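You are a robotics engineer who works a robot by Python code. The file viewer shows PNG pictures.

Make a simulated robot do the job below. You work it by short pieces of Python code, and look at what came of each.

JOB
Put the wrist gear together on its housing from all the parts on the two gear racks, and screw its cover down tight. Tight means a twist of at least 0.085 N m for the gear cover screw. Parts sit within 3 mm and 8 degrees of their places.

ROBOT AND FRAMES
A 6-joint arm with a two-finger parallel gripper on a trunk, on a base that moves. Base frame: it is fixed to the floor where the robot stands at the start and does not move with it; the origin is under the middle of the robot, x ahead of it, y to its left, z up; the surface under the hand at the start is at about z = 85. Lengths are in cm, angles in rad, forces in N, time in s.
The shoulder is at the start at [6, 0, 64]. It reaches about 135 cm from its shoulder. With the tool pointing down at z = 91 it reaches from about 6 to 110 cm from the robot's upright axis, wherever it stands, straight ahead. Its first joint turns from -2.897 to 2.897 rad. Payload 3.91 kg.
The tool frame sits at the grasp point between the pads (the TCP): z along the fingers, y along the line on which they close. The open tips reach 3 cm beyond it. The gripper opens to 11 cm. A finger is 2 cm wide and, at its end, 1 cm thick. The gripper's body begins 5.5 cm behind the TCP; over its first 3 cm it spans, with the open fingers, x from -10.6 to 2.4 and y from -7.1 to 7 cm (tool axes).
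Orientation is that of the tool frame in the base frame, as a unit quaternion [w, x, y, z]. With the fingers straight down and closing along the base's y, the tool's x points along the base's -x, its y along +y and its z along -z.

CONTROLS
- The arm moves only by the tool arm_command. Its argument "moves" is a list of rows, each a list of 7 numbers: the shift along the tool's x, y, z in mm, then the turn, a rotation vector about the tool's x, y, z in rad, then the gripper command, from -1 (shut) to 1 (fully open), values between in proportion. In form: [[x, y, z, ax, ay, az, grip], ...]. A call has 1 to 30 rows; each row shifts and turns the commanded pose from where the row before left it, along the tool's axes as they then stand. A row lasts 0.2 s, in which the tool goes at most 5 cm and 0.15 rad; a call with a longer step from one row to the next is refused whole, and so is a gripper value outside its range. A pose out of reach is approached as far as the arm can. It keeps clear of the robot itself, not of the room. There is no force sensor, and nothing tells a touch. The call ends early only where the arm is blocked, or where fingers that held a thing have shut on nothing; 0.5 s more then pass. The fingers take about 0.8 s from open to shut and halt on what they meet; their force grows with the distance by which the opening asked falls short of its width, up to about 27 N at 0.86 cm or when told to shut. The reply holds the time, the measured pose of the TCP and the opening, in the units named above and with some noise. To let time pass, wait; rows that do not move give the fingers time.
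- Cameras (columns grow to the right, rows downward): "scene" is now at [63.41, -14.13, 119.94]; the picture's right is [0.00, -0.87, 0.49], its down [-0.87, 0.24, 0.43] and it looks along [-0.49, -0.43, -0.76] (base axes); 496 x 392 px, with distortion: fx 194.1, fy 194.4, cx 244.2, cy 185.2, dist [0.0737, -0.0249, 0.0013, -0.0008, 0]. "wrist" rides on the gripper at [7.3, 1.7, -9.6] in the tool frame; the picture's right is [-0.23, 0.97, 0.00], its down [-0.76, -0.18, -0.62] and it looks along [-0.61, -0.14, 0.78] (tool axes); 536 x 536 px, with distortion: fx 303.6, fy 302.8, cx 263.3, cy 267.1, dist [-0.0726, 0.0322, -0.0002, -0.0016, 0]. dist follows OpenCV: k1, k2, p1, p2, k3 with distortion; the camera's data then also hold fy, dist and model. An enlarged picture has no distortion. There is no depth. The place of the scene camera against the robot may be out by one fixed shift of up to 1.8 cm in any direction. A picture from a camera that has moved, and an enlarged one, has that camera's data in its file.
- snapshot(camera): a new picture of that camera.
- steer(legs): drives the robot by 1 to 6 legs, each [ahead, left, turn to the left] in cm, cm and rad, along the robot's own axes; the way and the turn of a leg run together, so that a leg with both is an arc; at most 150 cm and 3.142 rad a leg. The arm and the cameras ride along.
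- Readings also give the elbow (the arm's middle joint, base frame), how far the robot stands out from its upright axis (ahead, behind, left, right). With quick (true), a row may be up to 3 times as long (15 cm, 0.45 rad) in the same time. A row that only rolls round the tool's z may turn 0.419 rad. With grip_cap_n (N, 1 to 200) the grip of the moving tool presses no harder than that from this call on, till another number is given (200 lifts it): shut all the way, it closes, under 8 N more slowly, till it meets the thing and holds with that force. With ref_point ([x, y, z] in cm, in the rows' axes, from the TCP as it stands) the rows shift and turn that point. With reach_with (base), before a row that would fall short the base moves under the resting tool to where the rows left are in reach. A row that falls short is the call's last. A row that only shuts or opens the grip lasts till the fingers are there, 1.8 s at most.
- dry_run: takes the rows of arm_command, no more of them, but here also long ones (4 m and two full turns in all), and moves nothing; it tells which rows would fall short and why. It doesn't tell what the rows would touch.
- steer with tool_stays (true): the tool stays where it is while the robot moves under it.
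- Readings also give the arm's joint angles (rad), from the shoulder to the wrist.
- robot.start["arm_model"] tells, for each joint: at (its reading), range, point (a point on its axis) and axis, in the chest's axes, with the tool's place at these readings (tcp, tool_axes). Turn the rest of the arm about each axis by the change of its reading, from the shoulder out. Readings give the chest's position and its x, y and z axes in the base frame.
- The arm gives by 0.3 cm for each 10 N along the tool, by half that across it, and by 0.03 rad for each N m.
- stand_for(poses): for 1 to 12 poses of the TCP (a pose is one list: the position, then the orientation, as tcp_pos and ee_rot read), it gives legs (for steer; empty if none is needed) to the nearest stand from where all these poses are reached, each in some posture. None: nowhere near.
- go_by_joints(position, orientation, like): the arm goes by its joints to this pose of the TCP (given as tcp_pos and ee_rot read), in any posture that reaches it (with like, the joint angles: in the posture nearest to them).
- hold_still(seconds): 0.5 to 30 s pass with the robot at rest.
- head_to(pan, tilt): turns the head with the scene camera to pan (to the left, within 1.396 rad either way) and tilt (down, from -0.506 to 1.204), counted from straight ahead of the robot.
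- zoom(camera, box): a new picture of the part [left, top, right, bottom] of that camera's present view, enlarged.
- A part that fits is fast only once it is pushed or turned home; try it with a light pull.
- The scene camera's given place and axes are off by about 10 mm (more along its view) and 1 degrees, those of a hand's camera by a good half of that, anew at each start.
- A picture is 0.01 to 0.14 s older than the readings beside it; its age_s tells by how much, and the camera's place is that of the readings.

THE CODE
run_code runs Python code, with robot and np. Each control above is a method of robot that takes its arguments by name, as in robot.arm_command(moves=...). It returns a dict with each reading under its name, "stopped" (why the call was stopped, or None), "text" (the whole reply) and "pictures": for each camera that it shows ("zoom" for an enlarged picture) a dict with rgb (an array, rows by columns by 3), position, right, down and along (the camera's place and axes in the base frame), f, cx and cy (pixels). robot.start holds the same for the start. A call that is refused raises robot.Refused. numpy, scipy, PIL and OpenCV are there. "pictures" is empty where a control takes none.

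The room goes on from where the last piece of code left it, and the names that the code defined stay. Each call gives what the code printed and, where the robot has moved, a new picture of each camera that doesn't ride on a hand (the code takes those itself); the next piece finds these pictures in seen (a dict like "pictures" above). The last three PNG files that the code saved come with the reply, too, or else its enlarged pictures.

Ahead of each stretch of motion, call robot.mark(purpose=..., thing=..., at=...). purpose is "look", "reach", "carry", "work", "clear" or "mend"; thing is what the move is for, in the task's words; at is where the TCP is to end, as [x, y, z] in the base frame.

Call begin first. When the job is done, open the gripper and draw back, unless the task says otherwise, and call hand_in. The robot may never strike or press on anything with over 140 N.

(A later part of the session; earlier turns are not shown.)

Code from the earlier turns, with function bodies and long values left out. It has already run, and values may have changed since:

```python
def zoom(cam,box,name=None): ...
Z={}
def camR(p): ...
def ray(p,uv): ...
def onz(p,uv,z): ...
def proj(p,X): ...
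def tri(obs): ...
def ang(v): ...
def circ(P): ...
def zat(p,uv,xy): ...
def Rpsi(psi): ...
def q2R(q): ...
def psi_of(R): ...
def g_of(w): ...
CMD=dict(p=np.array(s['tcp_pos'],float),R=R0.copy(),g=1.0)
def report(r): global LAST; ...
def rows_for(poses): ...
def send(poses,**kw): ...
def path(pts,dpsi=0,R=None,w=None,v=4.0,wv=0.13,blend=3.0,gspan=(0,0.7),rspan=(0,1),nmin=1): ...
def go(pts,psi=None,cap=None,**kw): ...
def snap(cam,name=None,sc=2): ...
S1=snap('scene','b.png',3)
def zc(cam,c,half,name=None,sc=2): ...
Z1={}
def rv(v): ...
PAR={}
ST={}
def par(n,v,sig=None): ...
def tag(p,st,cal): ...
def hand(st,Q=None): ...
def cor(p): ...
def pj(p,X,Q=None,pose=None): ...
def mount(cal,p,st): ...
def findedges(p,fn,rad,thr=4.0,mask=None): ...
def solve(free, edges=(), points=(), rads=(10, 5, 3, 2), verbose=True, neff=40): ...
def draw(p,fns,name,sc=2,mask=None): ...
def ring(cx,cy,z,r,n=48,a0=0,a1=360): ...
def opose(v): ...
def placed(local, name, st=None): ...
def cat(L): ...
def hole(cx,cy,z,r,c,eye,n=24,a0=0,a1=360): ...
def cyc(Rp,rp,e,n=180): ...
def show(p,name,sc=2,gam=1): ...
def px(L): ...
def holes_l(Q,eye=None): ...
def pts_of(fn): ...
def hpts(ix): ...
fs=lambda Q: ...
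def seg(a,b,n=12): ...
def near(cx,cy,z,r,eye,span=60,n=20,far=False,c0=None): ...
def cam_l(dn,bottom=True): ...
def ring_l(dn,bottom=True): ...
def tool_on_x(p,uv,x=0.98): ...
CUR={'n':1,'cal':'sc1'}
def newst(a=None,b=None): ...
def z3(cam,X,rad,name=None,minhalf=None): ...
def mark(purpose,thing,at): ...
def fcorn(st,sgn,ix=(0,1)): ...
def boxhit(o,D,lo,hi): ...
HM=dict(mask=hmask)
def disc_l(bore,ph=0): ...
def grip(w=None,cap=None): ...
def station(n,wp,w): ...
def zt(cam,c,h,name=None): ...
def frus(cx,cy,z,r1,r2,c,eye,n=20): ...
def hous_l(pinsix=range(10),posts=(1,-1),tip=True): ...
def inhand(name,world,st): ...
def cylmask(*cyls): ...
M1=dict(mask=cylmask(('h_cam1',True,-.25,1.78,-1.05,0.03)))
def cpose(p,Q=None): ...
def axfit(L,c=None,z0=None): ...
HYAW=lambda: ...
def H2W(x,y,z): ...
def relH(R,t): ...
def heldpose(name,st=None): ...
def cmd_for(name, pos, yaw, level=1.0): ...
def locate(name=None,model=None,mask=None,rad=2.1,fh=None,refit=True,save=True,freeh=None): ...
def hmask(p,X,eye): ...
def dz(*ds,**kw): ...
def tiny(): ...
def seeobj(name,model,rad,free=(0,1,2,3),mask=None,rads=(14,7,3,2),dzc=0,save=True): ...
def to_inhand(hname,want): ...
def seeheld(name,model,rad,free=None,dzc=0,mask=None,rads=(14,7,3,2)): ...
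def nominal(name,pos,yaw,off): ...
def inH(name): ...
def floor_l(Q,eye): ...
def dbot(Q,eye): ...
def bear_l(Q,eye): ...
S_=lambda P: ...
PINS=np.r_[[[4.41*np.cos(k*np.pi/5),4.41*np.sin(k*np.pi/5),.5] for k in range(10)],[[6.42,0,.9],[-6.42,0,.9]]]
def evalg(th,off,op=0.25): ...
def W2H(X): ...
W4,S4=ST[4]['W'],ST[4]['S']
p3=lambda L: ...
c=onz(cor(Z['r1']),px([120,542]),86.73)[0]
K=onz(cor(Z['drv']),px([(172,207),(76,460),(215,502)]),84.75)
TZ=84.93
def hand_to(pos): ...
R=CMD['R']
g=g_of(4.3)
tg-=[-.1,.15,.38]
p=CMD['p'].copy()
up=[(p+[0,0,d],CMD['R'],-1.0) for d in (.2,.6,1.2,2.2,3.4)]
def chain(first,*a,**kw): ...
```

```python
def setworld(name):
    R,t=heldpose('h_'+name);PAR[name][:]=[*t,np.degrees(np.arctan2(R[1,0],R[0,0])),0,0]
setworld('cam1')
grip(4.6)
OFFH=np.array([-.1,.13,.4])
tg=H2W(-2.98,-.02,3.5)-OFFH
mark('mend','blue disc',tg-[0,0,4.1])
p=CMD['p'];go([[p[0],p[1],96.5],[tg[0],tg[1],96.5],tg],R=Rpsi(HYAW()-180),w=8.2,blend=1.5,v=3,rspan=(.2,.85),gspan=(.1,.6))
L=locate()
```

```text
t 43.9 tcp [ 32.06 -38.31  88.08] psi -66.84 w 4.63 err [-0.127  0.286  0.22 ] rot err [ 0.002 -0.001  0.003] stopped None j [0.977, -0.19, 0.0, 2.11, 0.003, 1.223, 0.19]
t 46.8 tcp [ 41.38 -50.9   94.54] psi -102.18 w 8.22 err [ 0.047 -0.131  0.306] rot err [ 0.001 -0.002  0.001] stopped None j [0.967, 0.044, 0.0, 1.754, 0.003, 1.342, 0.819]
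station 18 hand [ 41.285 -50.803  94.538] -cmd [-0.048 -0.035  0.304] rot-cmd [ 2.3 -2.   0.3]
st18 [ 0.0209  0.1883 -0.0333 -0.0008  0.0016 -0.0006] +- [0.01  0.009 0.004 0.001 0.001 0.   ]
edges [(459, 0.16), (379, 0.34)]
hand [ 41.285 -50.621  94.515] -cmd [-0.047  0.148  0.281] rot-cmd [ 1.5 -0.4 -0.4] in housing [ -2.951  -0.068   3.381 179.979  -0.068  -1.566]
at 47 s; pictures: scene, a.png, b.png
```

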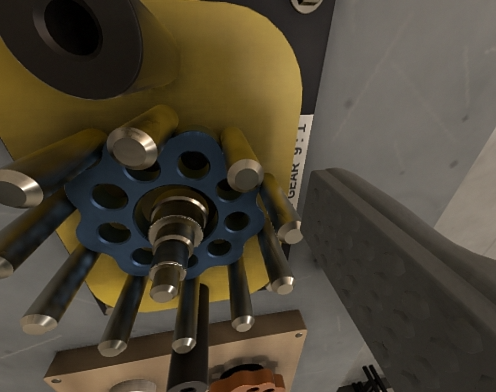

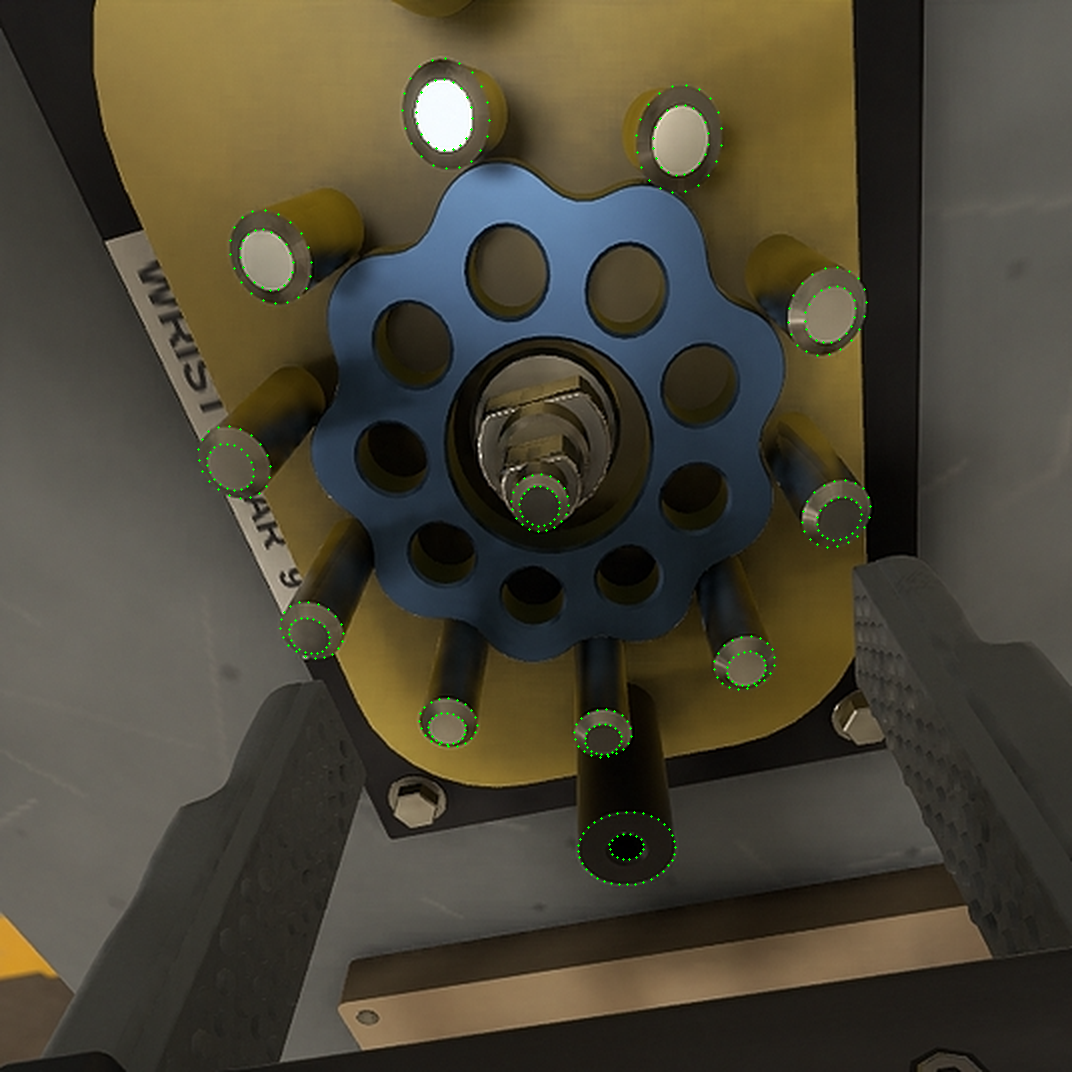

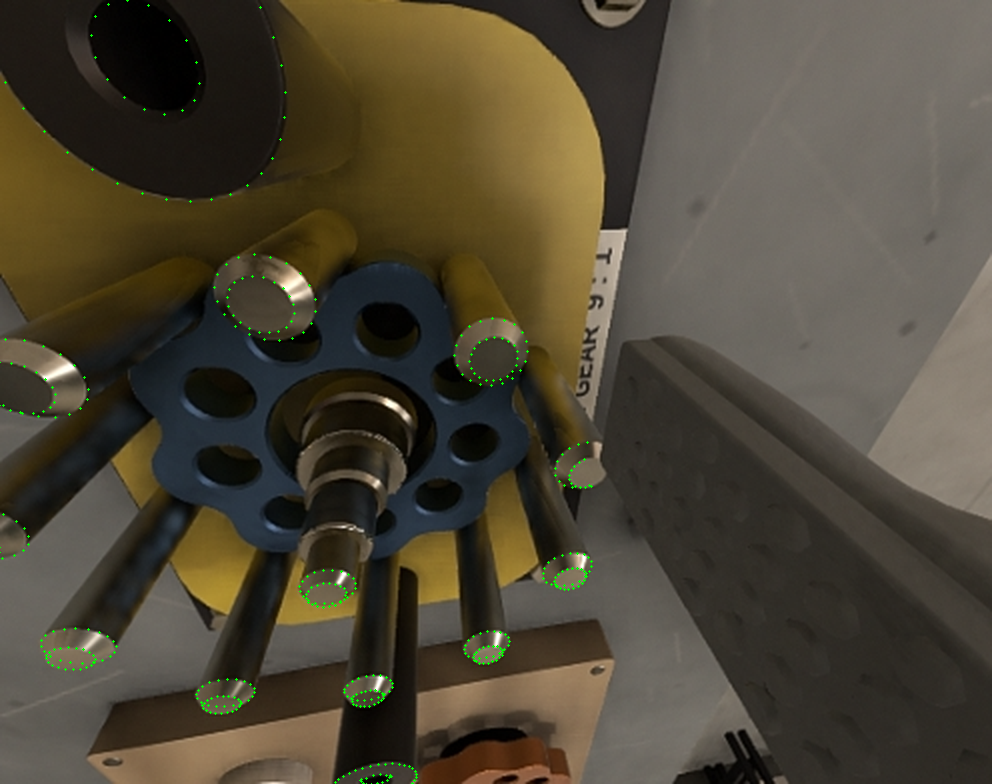

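```python
go([hand_to(H2W(-2.95,-.03,-0.7))],v=1.2)
L=locate()
```

```text
t 48.2 tcp [ 41.35 -50.73  90.56] psi -102.18 w 8.22 err [0.054 0.029 0.407] rot err [ 0.001 -0.002  0.001] stopped None j [0.967, 0.054, 0.0, 1.817, 0.003, 1.269, 0.817]
station 19 hand [ 41.264 -50.698  90.504] -cmd [-0.032  0.061  0.351] rot-cmd [ 3.9 -2.9  0.4]
st19 [-0.0233  0.1358 -0.0169 -0.0018  0.0014 -0.0005] +- [0.01  0.008 0.008 0.001 0.001 0.   ]
edges [(428, 0.15), (9, 0.35)]
hand [ 41.223 -50.579  90.504] -cmd [-0.073  0.181  0.351] rot-cmd [ 2.1 -1.5 -0. ] in housing [ -2.923   0.002  -0.63  179.997  -0.982  -2.355]
at 48 s; pictures: scene, a.png, b.png
```

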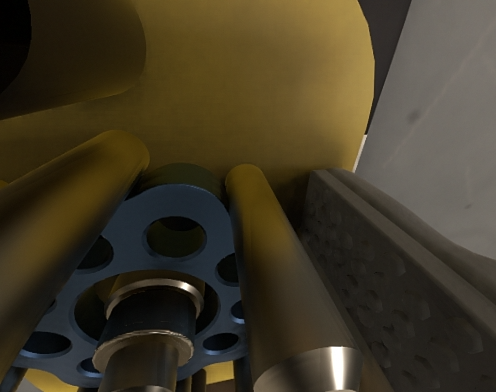

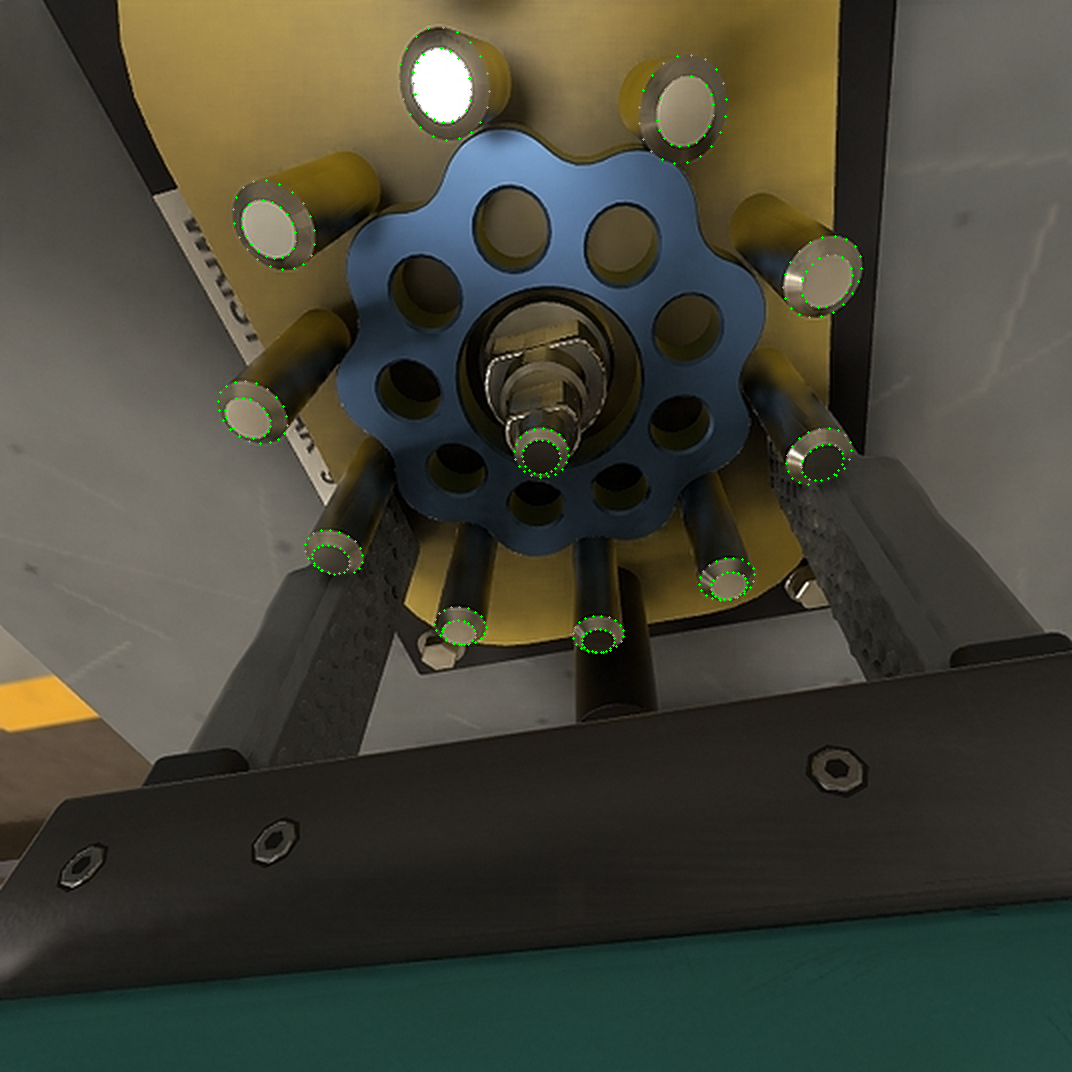

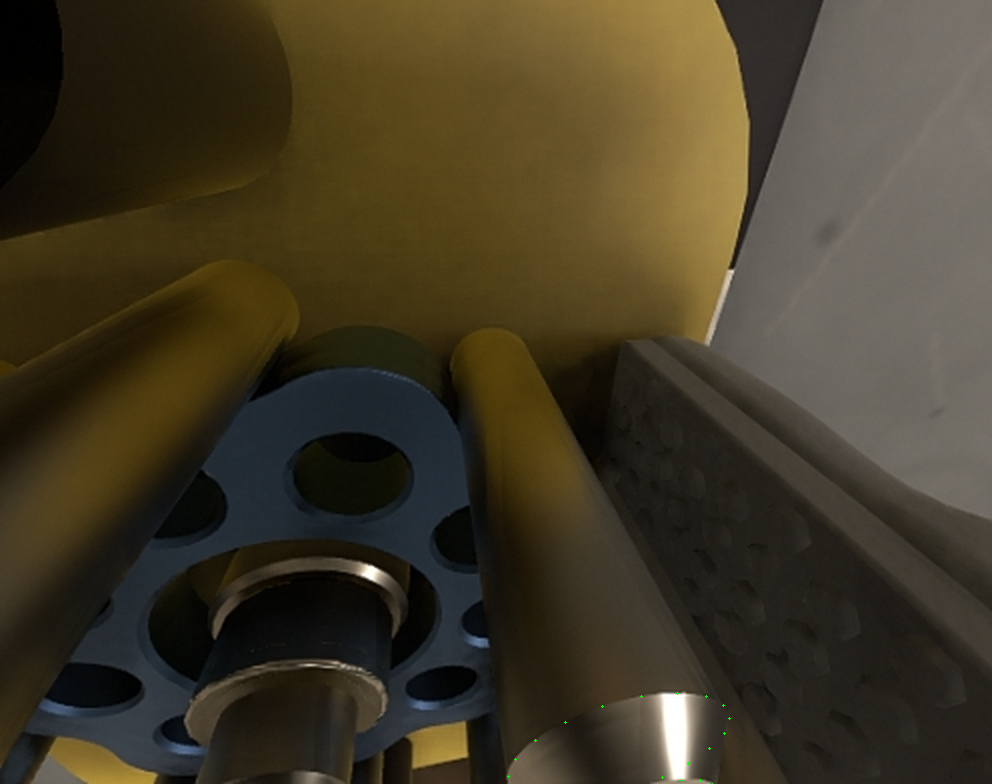

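```python
inhand('h_blue','blue',CUR['n']);print(PAR['h_blue'])
grip(cap=22)
dz(.2,.6,1.1,1.6,1.9,2.0)
L=locate('h_blue',disc_l('rb_blue'),HM,rad=4.5)
```

```text
[ -2.648   0.039  -2.194 179.399  -0.     -0.001]
t 49.3 tcp [ 41.32 -50.73  90.39] psi -102.18 w 7.33 err [0.024 0.029 0.237] rot err [ 0.003 -0.     0.001] stopped None j [0.967, 0.054, 0.0, 1.815, 0.003, 1.271, 0.817]
t 50.8 tcp [ 41.18 -50.72  92.47] psi -102.18 w 7.33 err [-0.116  0.039  0.317] rot err [-0.003  0.     0.001] stopped None j [0.965, 0.047, 0.0, 1.789, -0.002, 1.302, 0.819]
station 20 hand [ 41.258 -50.683  92.471] -cmd [-0.038  0.077  0.318] rot-cmd [-0.9  1.6  3. ]
h_blue [ -2.7259   0.0177  -2.2433 178.9739   0.0067  -0.0188] +- [0.003 0.002 0.003 0.069 0.001 0.002]
edges [(197, 1.16), (107, 0.91)]
st20 [-0.0214  0.1196 -0.1553 -0.0008 -0.0013 -0.0016] +- [0.01  0.006 0.006 0.001 0.001 0.   ]
edges [(459, 0.13), (108, 0.26)]
hand [ 41.238 -50.566  92.317] -cmd [-0.058  0.193  0.164] rot-cmd [-1.7  0.3  1.4] in housing [  -2.908   -0.01     1.183 -179.919   -0.049    1.743]
PART in housing [-0.186 -0.024 -1.065 -0.949 -6.734 20.517]
at 51 s; pictures: scene, a.png, b.png, c.png
```

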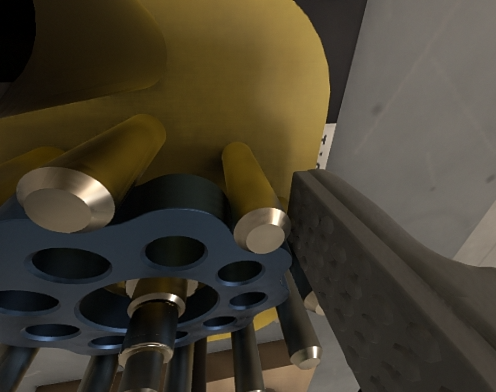

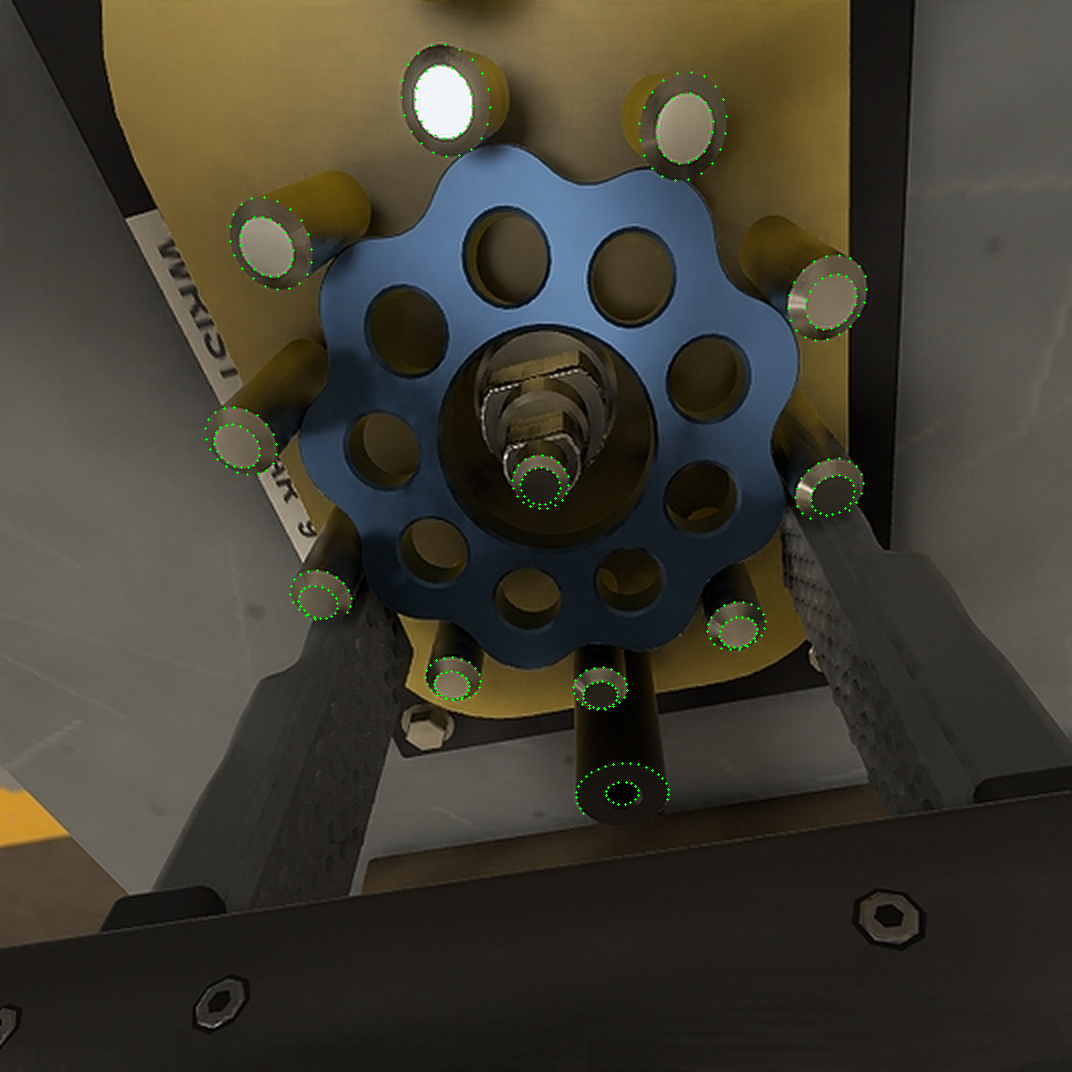

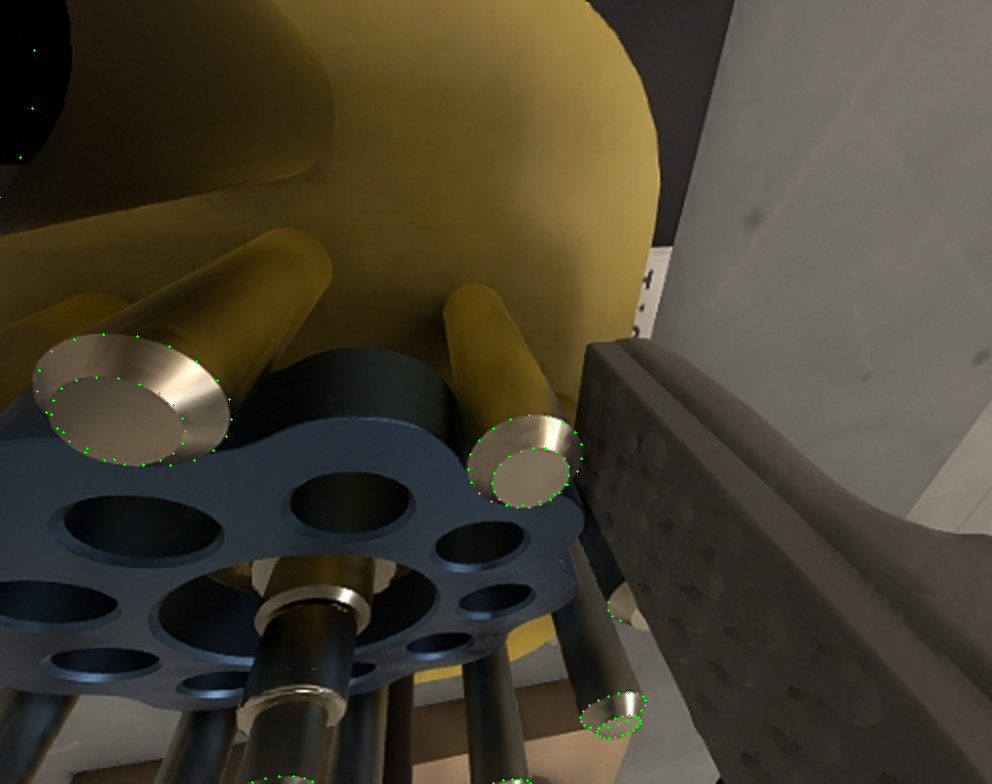

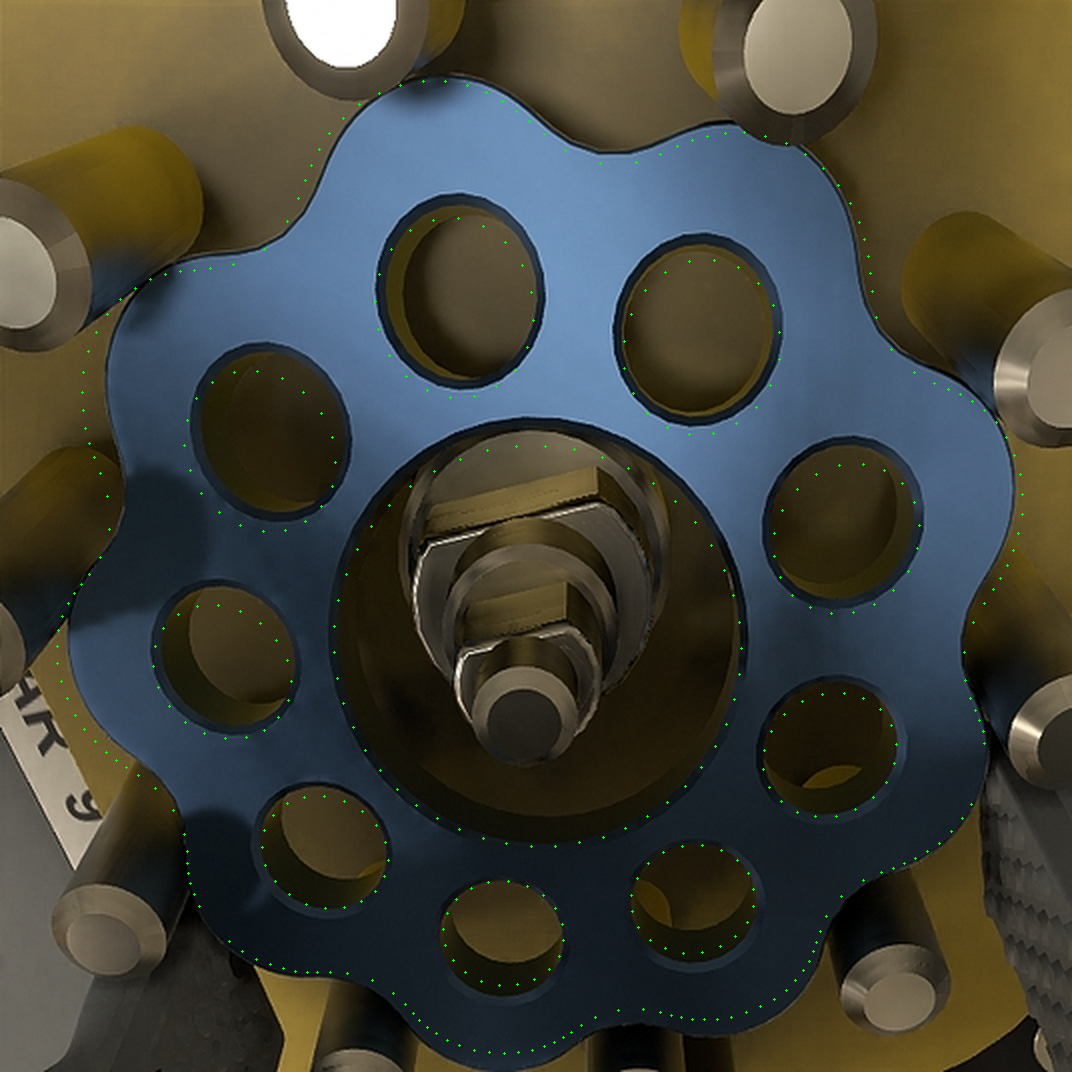

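```python
def holes_ccw(Q,eye=None):
    a=np.radians(40*np.arange(9));X=Q['disc'][3]*np.c_[np.cos(a),np.sin(a),0*a];return X,X
solve(['h_blue'],points=[(L['a'],pts_of(placed(holes_ccw,'h_blue',CUR['n'])),px([(460,291),(270,431),(226,657),(322,839),(503,937),(696,906),(831,749),(843,521),(698,329)]),1)])
solve(['h_blue'],L['EG'],rads=(6,3,2));print(relH(*heldpose('h_blue')))
draw(L['a'],[L['G']],'a.png');draw(L['b'],[L['G']],'b.png')
```

```text
h_blue [ -2.8085   0.0342  -2.4385 179.2447   0.0313  -0.172 ] +- [0.01  0.007 0.03  0.179 0.014 0.014]
edges []
pts [3.0]
h_blue [ -2.7752   0.0261  -2.4574 179.0835   0.0013  -0.1903] +- [0.002 0.002 0.002 0.048 0.001 0.001]
edges [(397, 0.32), (288, 0.41)]
[ -0.137  -0.032  -1.279  -0.861  -1.579 190.9  ]
at 51 s; pictures: a.png, b.png
```

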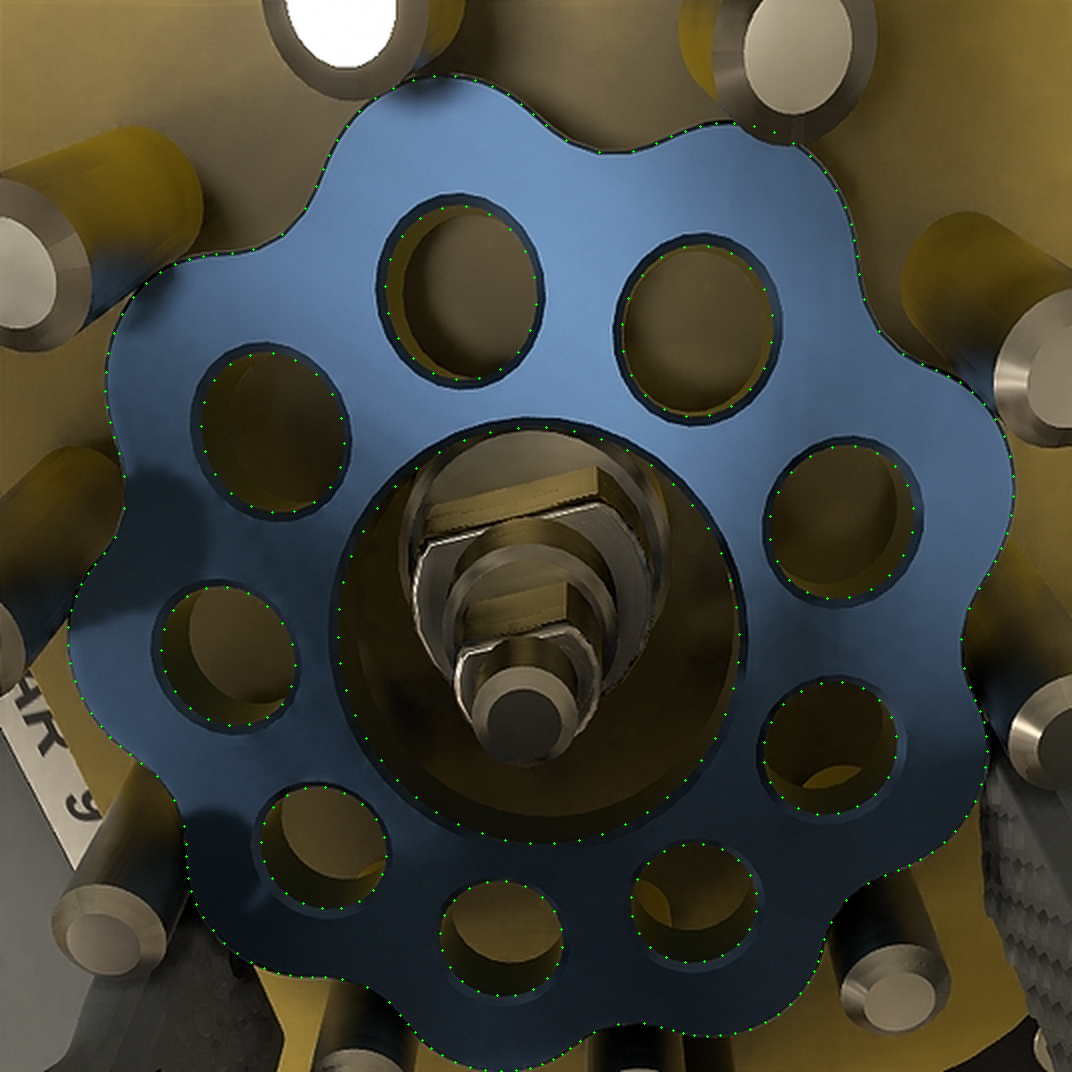

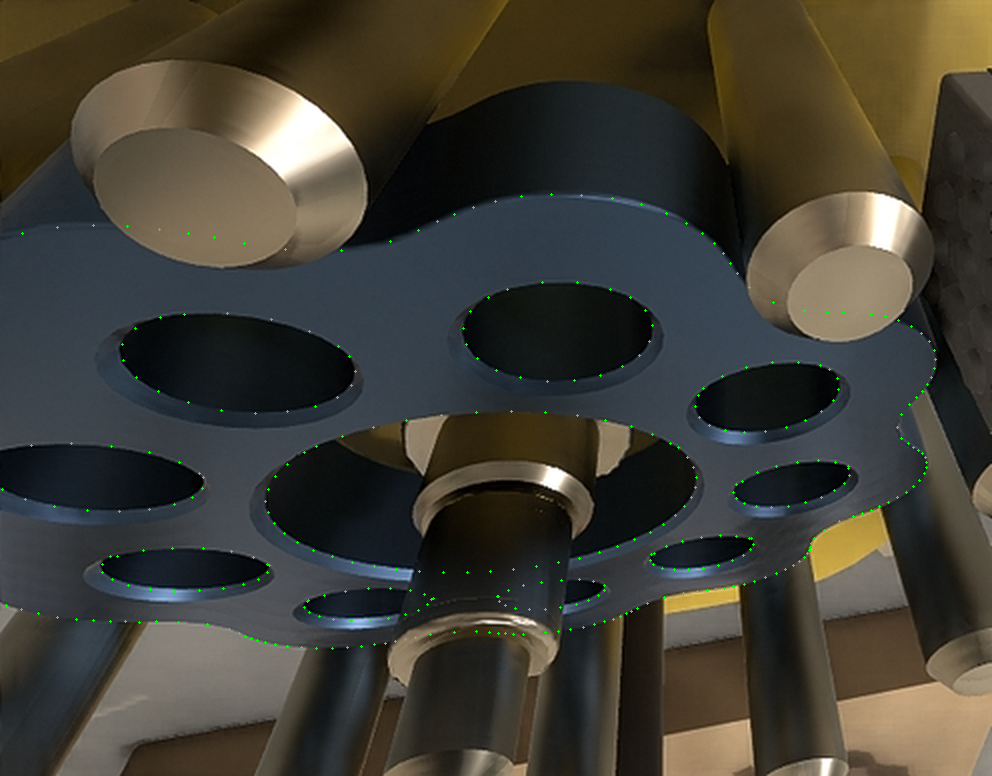

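```python
L=locate('h_blue',disc_l('rb_blue'),HM,rad=4.5,save=False)
if abs(PAR['h_blue'][5]+.19)<.03:
    p=CMD['p'].copy();sh=H2W(-.05,0,0)-H2W(0,0,0)
    send([(p+sh+[0,0,d],CMD['R'],-1.0) for d in (.2,.6,1.1,1.6,1.9,2.0)])
    L=locate('h_blue',disc_l('rb_blue'),HM,rad=4.5)
else: draw(L['a'],[L['G']],'a.png')
```

```text
station 21 hand [ 41.258 -50.683  92.471] -cmd [-0.038  0.077  0.318] rot-cmd [-0.9  1.6  3. ]
h_blue [ -2.7743   0.0259  -2.4608 179.0714   0.0003  -0.1912] +- [0.002 0.002 0.002 0.048 0.001 0.001]
edges [(391, 0.32), (318, 0.4)]
st21 [-0.022   0.1136 -0.153  -0.0002 -0.0014 -0.002 ] +- [0.01  0.006 0.007 0.001 0.001 0.   ]
edges [(463, 0.14), (110, 0.26)]
hand [ 41.236 -50.565  92.315] -cmd [-0.06   0.195  0.162] rot-cmd [-1.1  0.2  1. ] in housing [  -2.907   -0.008    1.181 -179.945   -0.085    1.107]
PART in housing [ -0.135  -0.031  -1.283  -0.894  -0.544 191.141]
t 52.3 tcp [ 41.22 -50.68  94.42] psi -102.18 w 7.33 err [-0.065  0.128  0.267] rot err [0.004 0.001 0.001] stopped None j [0.967, 0.044, 0.0, 1.758, 0.003, 1.342, 0.817]
station 22 hand [ 41.112 -50.603  94.384] -cmd [-0.174  0.205  0.231] rot-cmd [6.8 0.  1.3]
h_blue [ -2.8074   0.0077  -2.4974 179.6833   0.009   -0.202 ] +- [0.002 0.003 0.003 0.064 0.001 0.001]
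edges [(99, 0.86), (88, 0.96)]
st22 [ 0.1631  0.0726 -0.1279 -0.004   0.0009 -0.0013] +- [0.01  0.009 0.004 0.001 0.001 0.   ]
edges [(427, 0.17), (337, 0.32)]
hand [ 41.258 -50.565  94.286] -cmd [-0.028  0.243  0.132] rot-cmd [2.8 0.9 0. ] in housing [  -2.903   -0.029    3.151 -180.       1.445   -2.587]
PART in housing [ -0.089  -0.033   0.661  -0.359  -7.503 198.118]
at 52 s; pictures: scene, a.png, b.png, c.png
```

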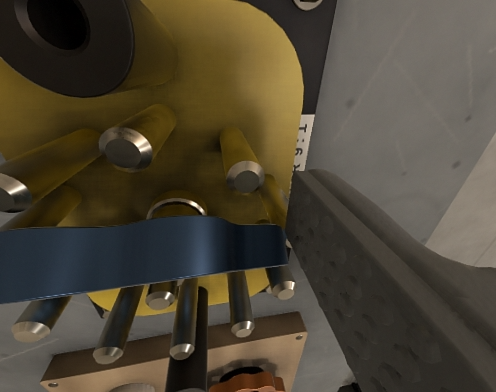

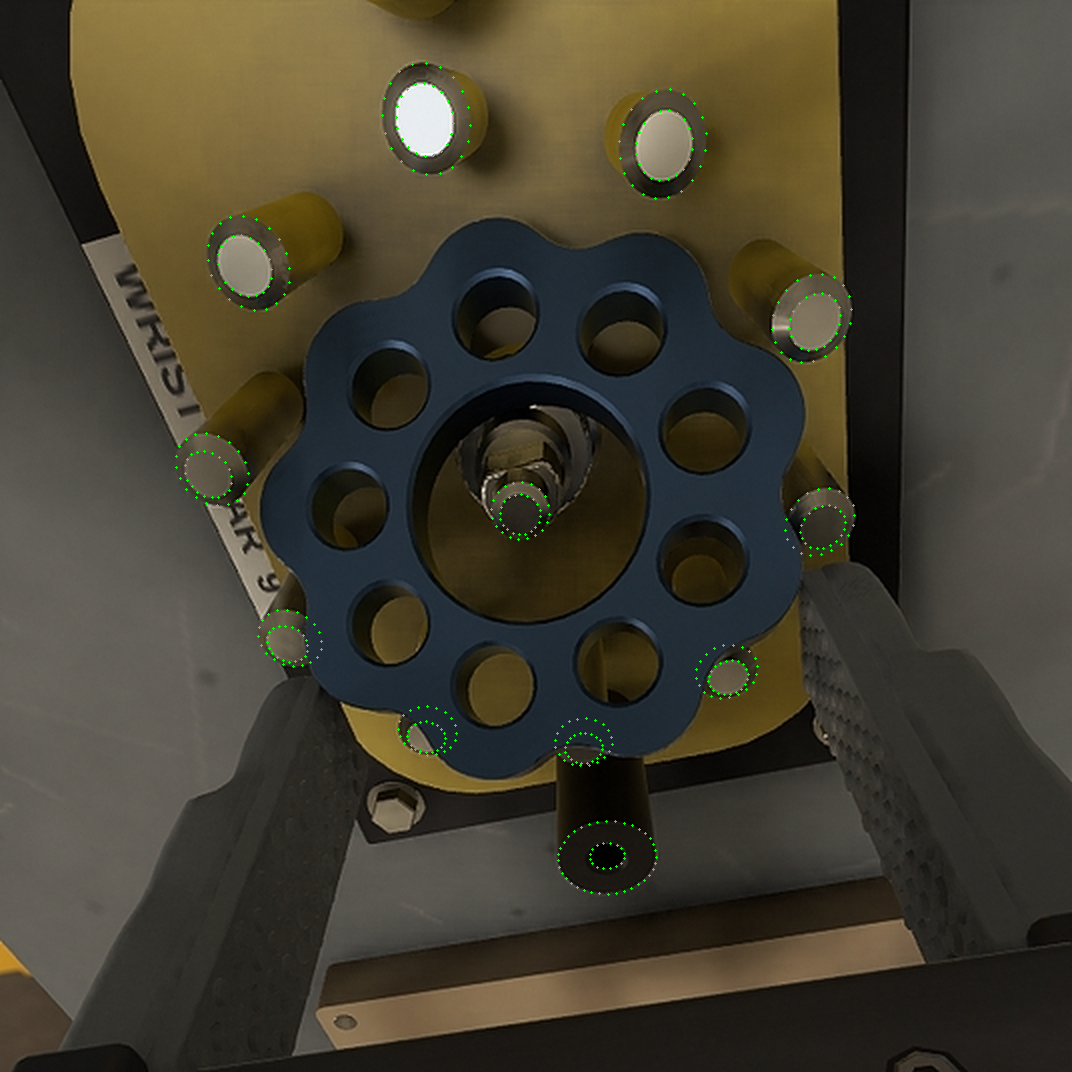

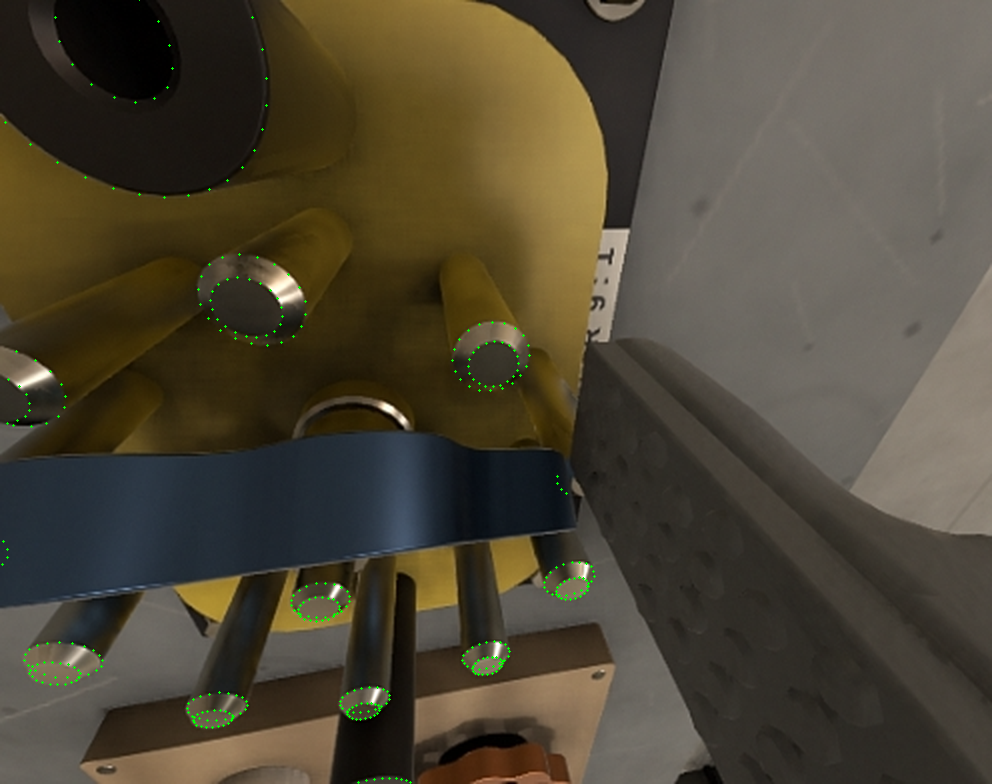

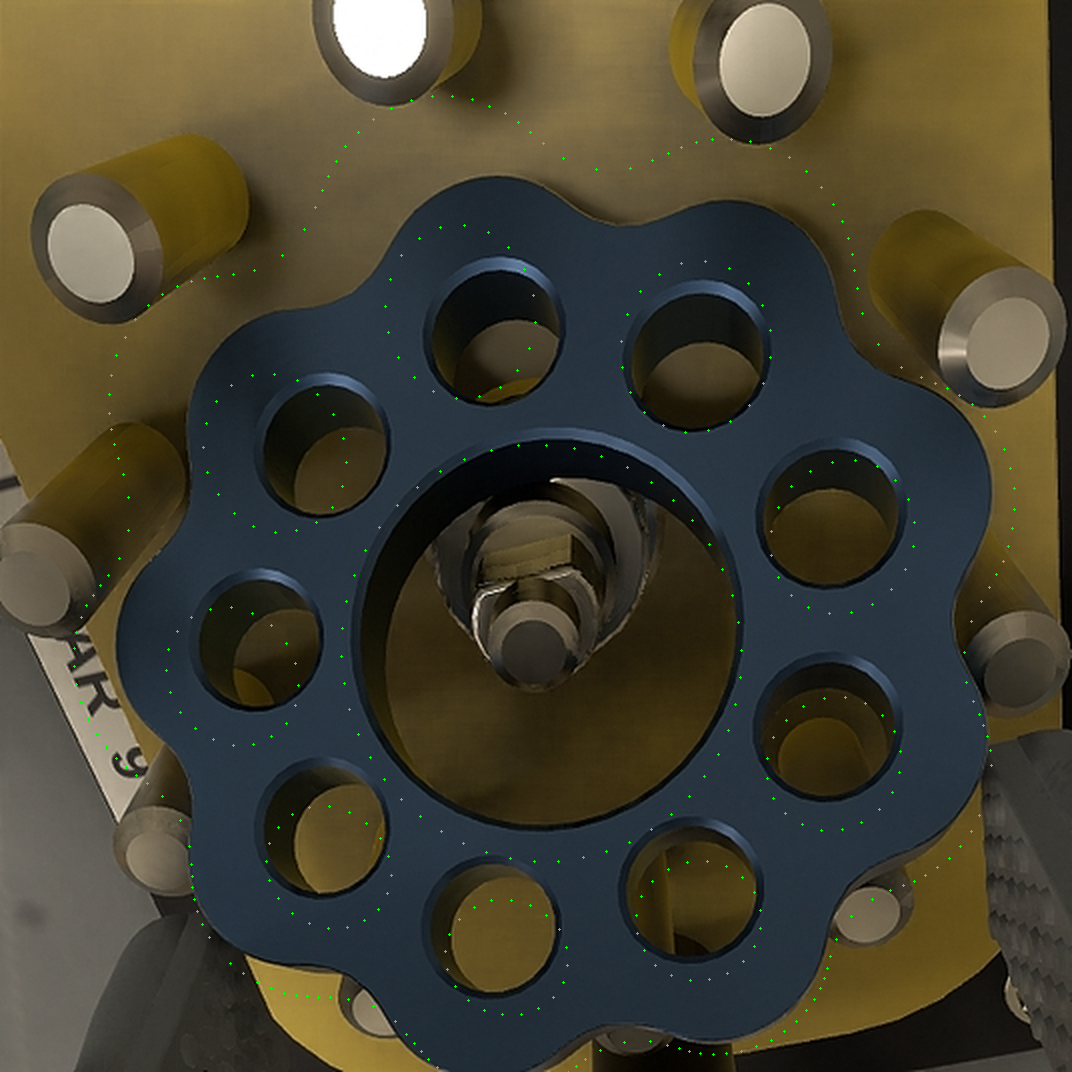

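```python
PAR['h_blue'][5]=-.6
solve(['h_blue'],points=[(L['a'],pts_of(placed(holes_ccw,'h_blue',CUR['n'])),px([(493,331),(323,445),(257,640),(322,828),(492,927),(691,890),(828,727),(831,513),(696,355)]),1)])
solve(['h_blue'],L['EG'][:1],rads=(6,3,2));print(relH(*heldpose('h_blue')))
draw(L['a'],[L['G']],'a.png')
def discgeo():
    R,t=heldpose('h_blue');X,_=cyc(4.41,.555,.25,720)
    A=np.concatenate([W2H((X-[0,0,z])@R.T+t) for z in (0,.5,1)]);B=np.concatenate([W2H(ring(0,0,-z,1.725,180)[0]@R.T+t) for z in (0,1)])
    print('lowest',A[A[:,2].argmin()],'highest',A[A[:,2].argmax()])
    k=A[:,2]<0
    if k.any(): print('pin gaps',[round(float(np.hypot(*(A[k,:2]-p[:2]).T).min()-.5),2) for p in PINS[:10]])
    rs=np.select([B[:,2]>.5,B[:,2]>-.2,B[:,2]>-1.2,B[:,2]>-2,B[:,2]>-3],[0,.4,.6,.75,1.1],1.3);g=np.hypot(B[:,0],B[:,1])-rs;print('shaft gap',g.min(),B[g.argmin()])
    Ro,to=opose(PAR['h_blue']);print('grip lobes in hand',np.array([[-1.55,3.69,0],[-1.55,3.69,-1],[-1.55,-3.69,0],[-1.55,-3.69,-1]])@Ro.T+to)
discgeo()
```

```text
h_blue [ -2.8291   0.0389  -3.3218 179.0332   0.0002  -0.6448] +- [0.015 0.007 0.036 0.169 0.012 0.011]
edges []
pts [0.5]
h_blue [ -2.8285   0.036   -3.2981 178.9799  -0.0033  -0.6542] +- [0.005 0.003 0.01  0.065 0.003 0.003]
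edges [(400, 0.21)]
[ -0.065  -0.06   -0.139  -1.145   4.213 606.494]
lowest [ 2.591 -0.121 -3.424] highest [-3.199 -1.06   2.245]
pin gaps [0.71, 0.52, 0.12, 0.13, 1.53, 3.97, 1.51, 0.1, 0.1, 0.53]
shaft gap -0.05123409169579951 [ 0.698  0.037 -1.979]
grip lobes in hand [[-1.655 -3.679 -2.384]
 [-1.046 -3.682 -3.177]
 [-1.543  3.7   -2.326]
 [-0.934  3.696 -3.12 ]]
at 52 s; pictures: a.png
```

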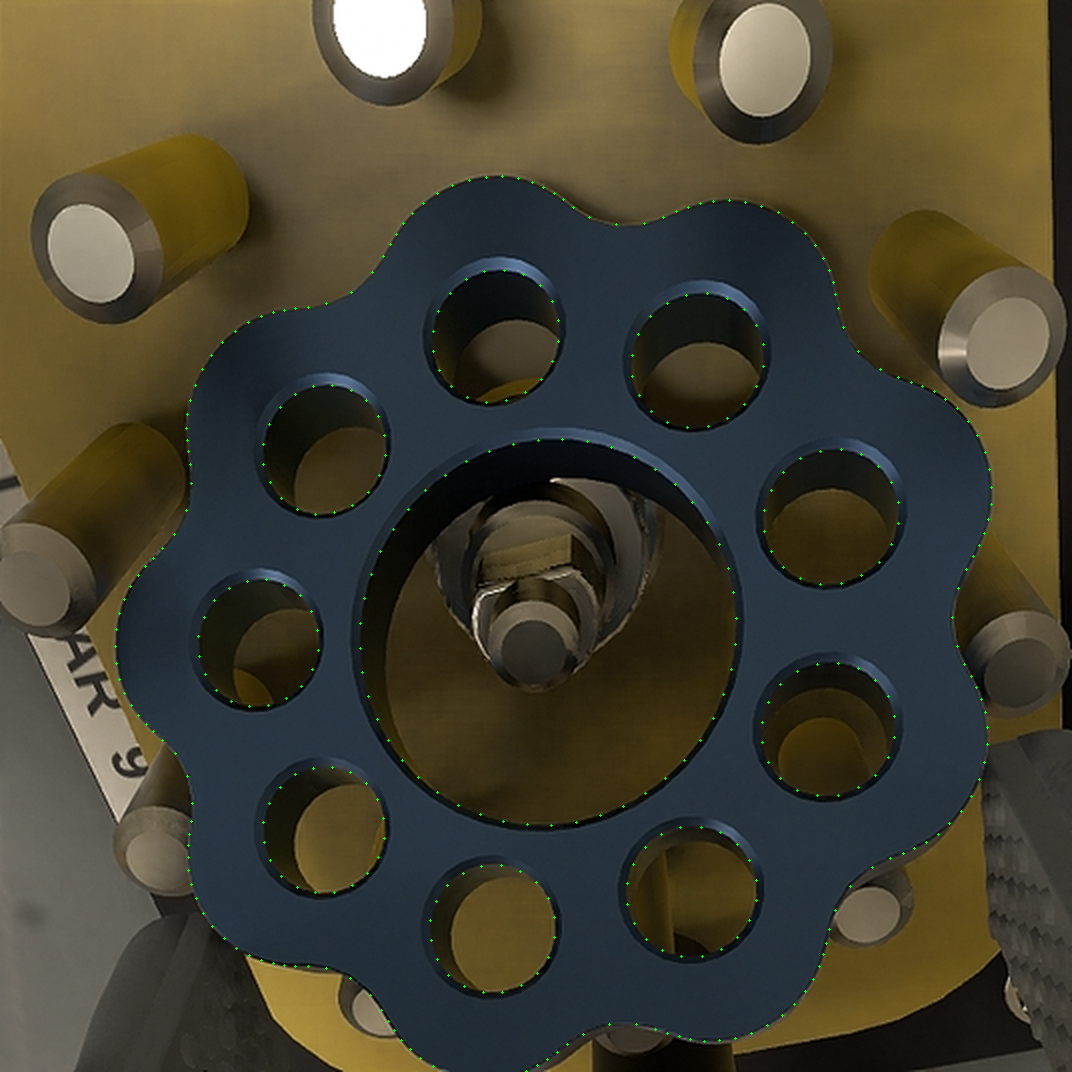

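```python
go([hand_to(H2W(-2.9,-.03,6.2)),hand_to(H2W(-0.9,-.03,8.2))],v=0.6,blend=1)
n=newst('a.png','b.png')
```

```text
t 55.4 tcp [ 41.55 -48.85  99.42] psi -102.34 w 7.33 err [-0.16   0.001  0.218] rot err [ 0.    -0.    -0.002] stopped None j [0.942, 0.01, 0.0, 1.698, 0.002, 1.431, 0.841]
station 23 hand [ 41.629 -48.66   99.444] -cmd [-0.081  0.191  0.242] rot-cmd [2.9 1.1 1. ]
at 55 s; pictures: scene, a.png, b.png
```

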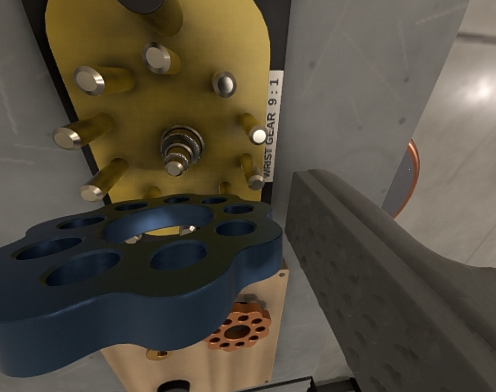

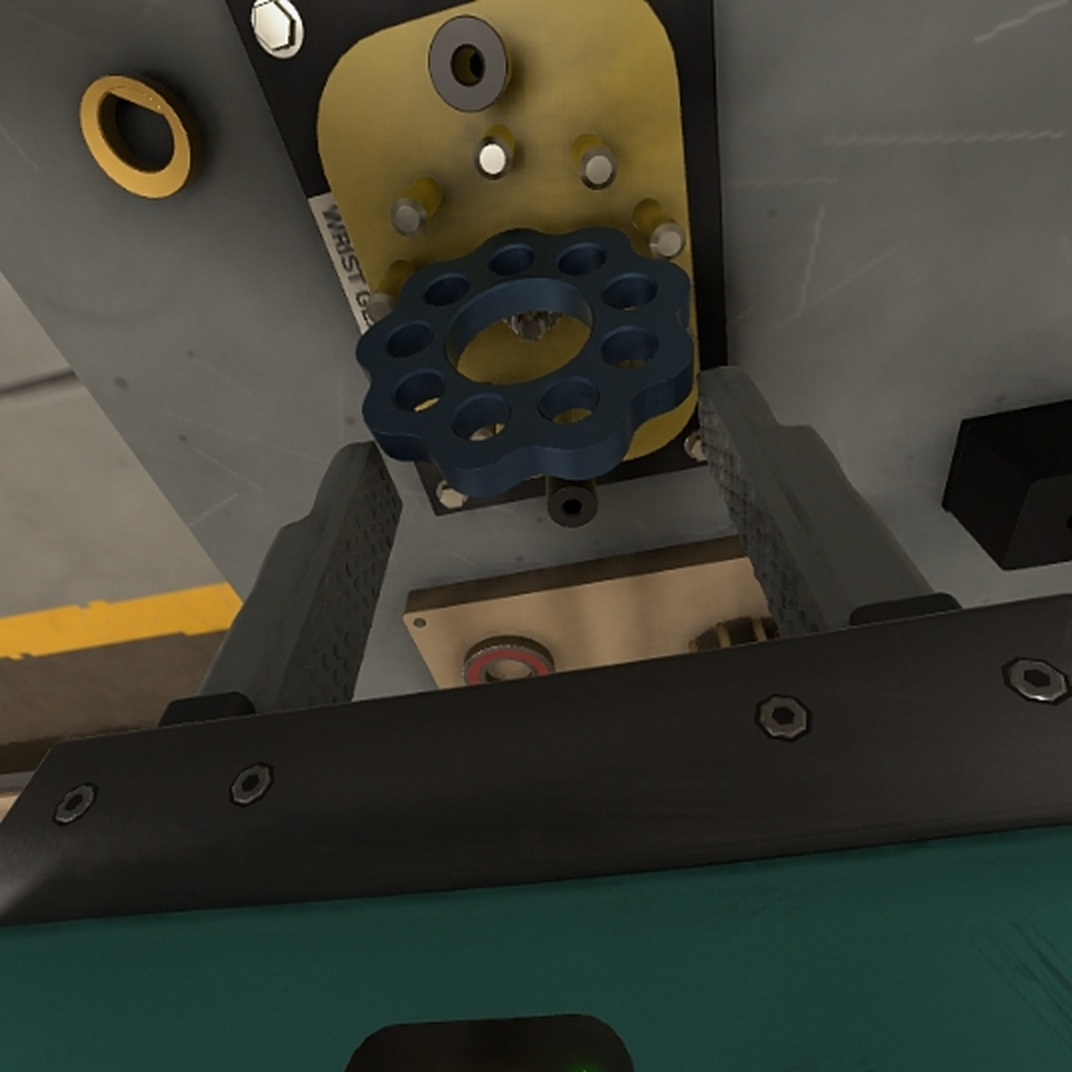

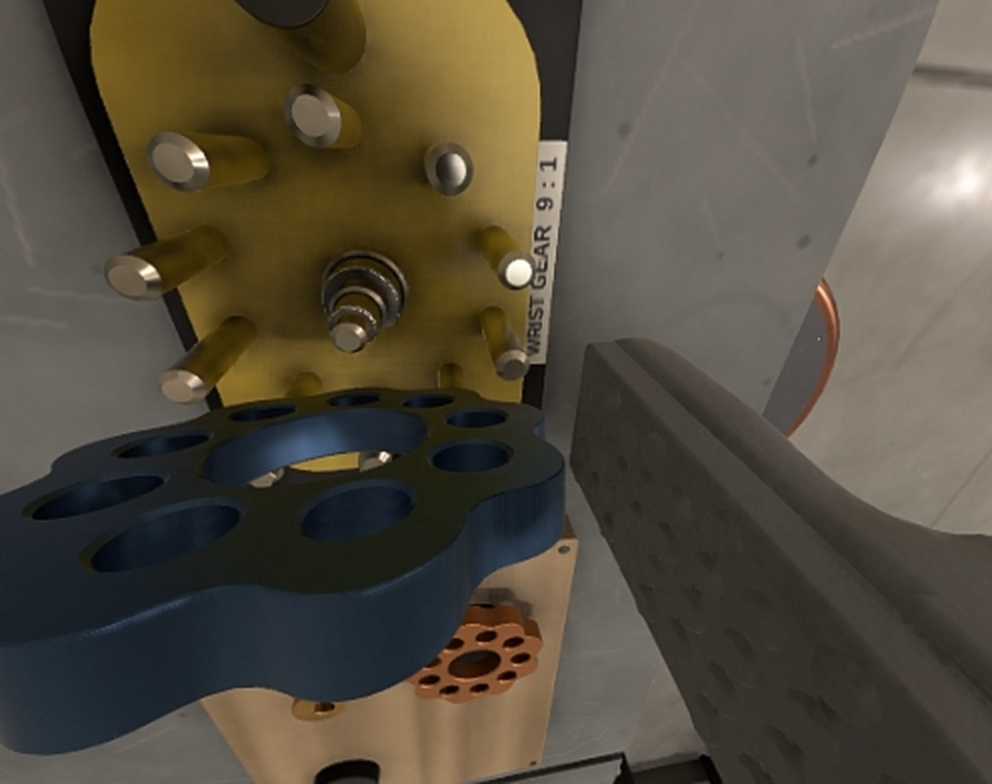

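```python
PAR['h_blue'][:]=[-2.5,0,-4,179,0,-1.1]
solve(['h_blue'],points=[(CUR['wrist'],pts_of(placed(holes_ccw,'h_blue',CUR['n'])),px([(513,259),(449,289),(409,339),(420,389),(481,417),(569,400),(628,346),(629,291),(582,259)]),1)])
a=z3('wrist',heldpose('h_blue')[1],4.4);G=placed(disc_l('rb_blue'),'h_blue',CUR['n'])
solve(['h_blue'],[(a,G,HM)],rads=(6,3,2));draw(a,[G],'a.png');discgeo()
Ro,to=opose(PAR['h_blue']);print('corner in disc',Ro.T@(np.array([-1,0,-3])-to))
```

```text
h_blue [ -2.3168   0.0403  -4.3952 178.9457  -0.0022  -1.2337] +- [0.041 0.018 0.108 0.452 0.015 0.012]
edges []
pts [0.7]
h_blue [ -2.3303   0.0276  -4.3304 179.0098  -0.0113  -1.2391] +- [0.005 0.003 0.013 0.07  0.002 0.001]
edges [(386, 0.17)]
lowest [ 1.781 -0.036 -0.221] highest [ 0.082 -1.033  7.696]
pin gaps [1.66, 2.15, 3.09, 4.21, 5.13, 5.65, 5.11, 4.17, 3.04, 2.08]
shaft gap 0.13223309358942242 [-0.131  0.017  5.287]
grip lobes in hand [[-1.869 -3.679 -2.893]
 [-0.924 -3.688 -3.219]
 [-1.782  3.7   -2.836]
 [-0.837  3.691 -3.162]]
corner in disc [-1.691  0.002 -0.825]
at 55 s; pictures: a.png
```

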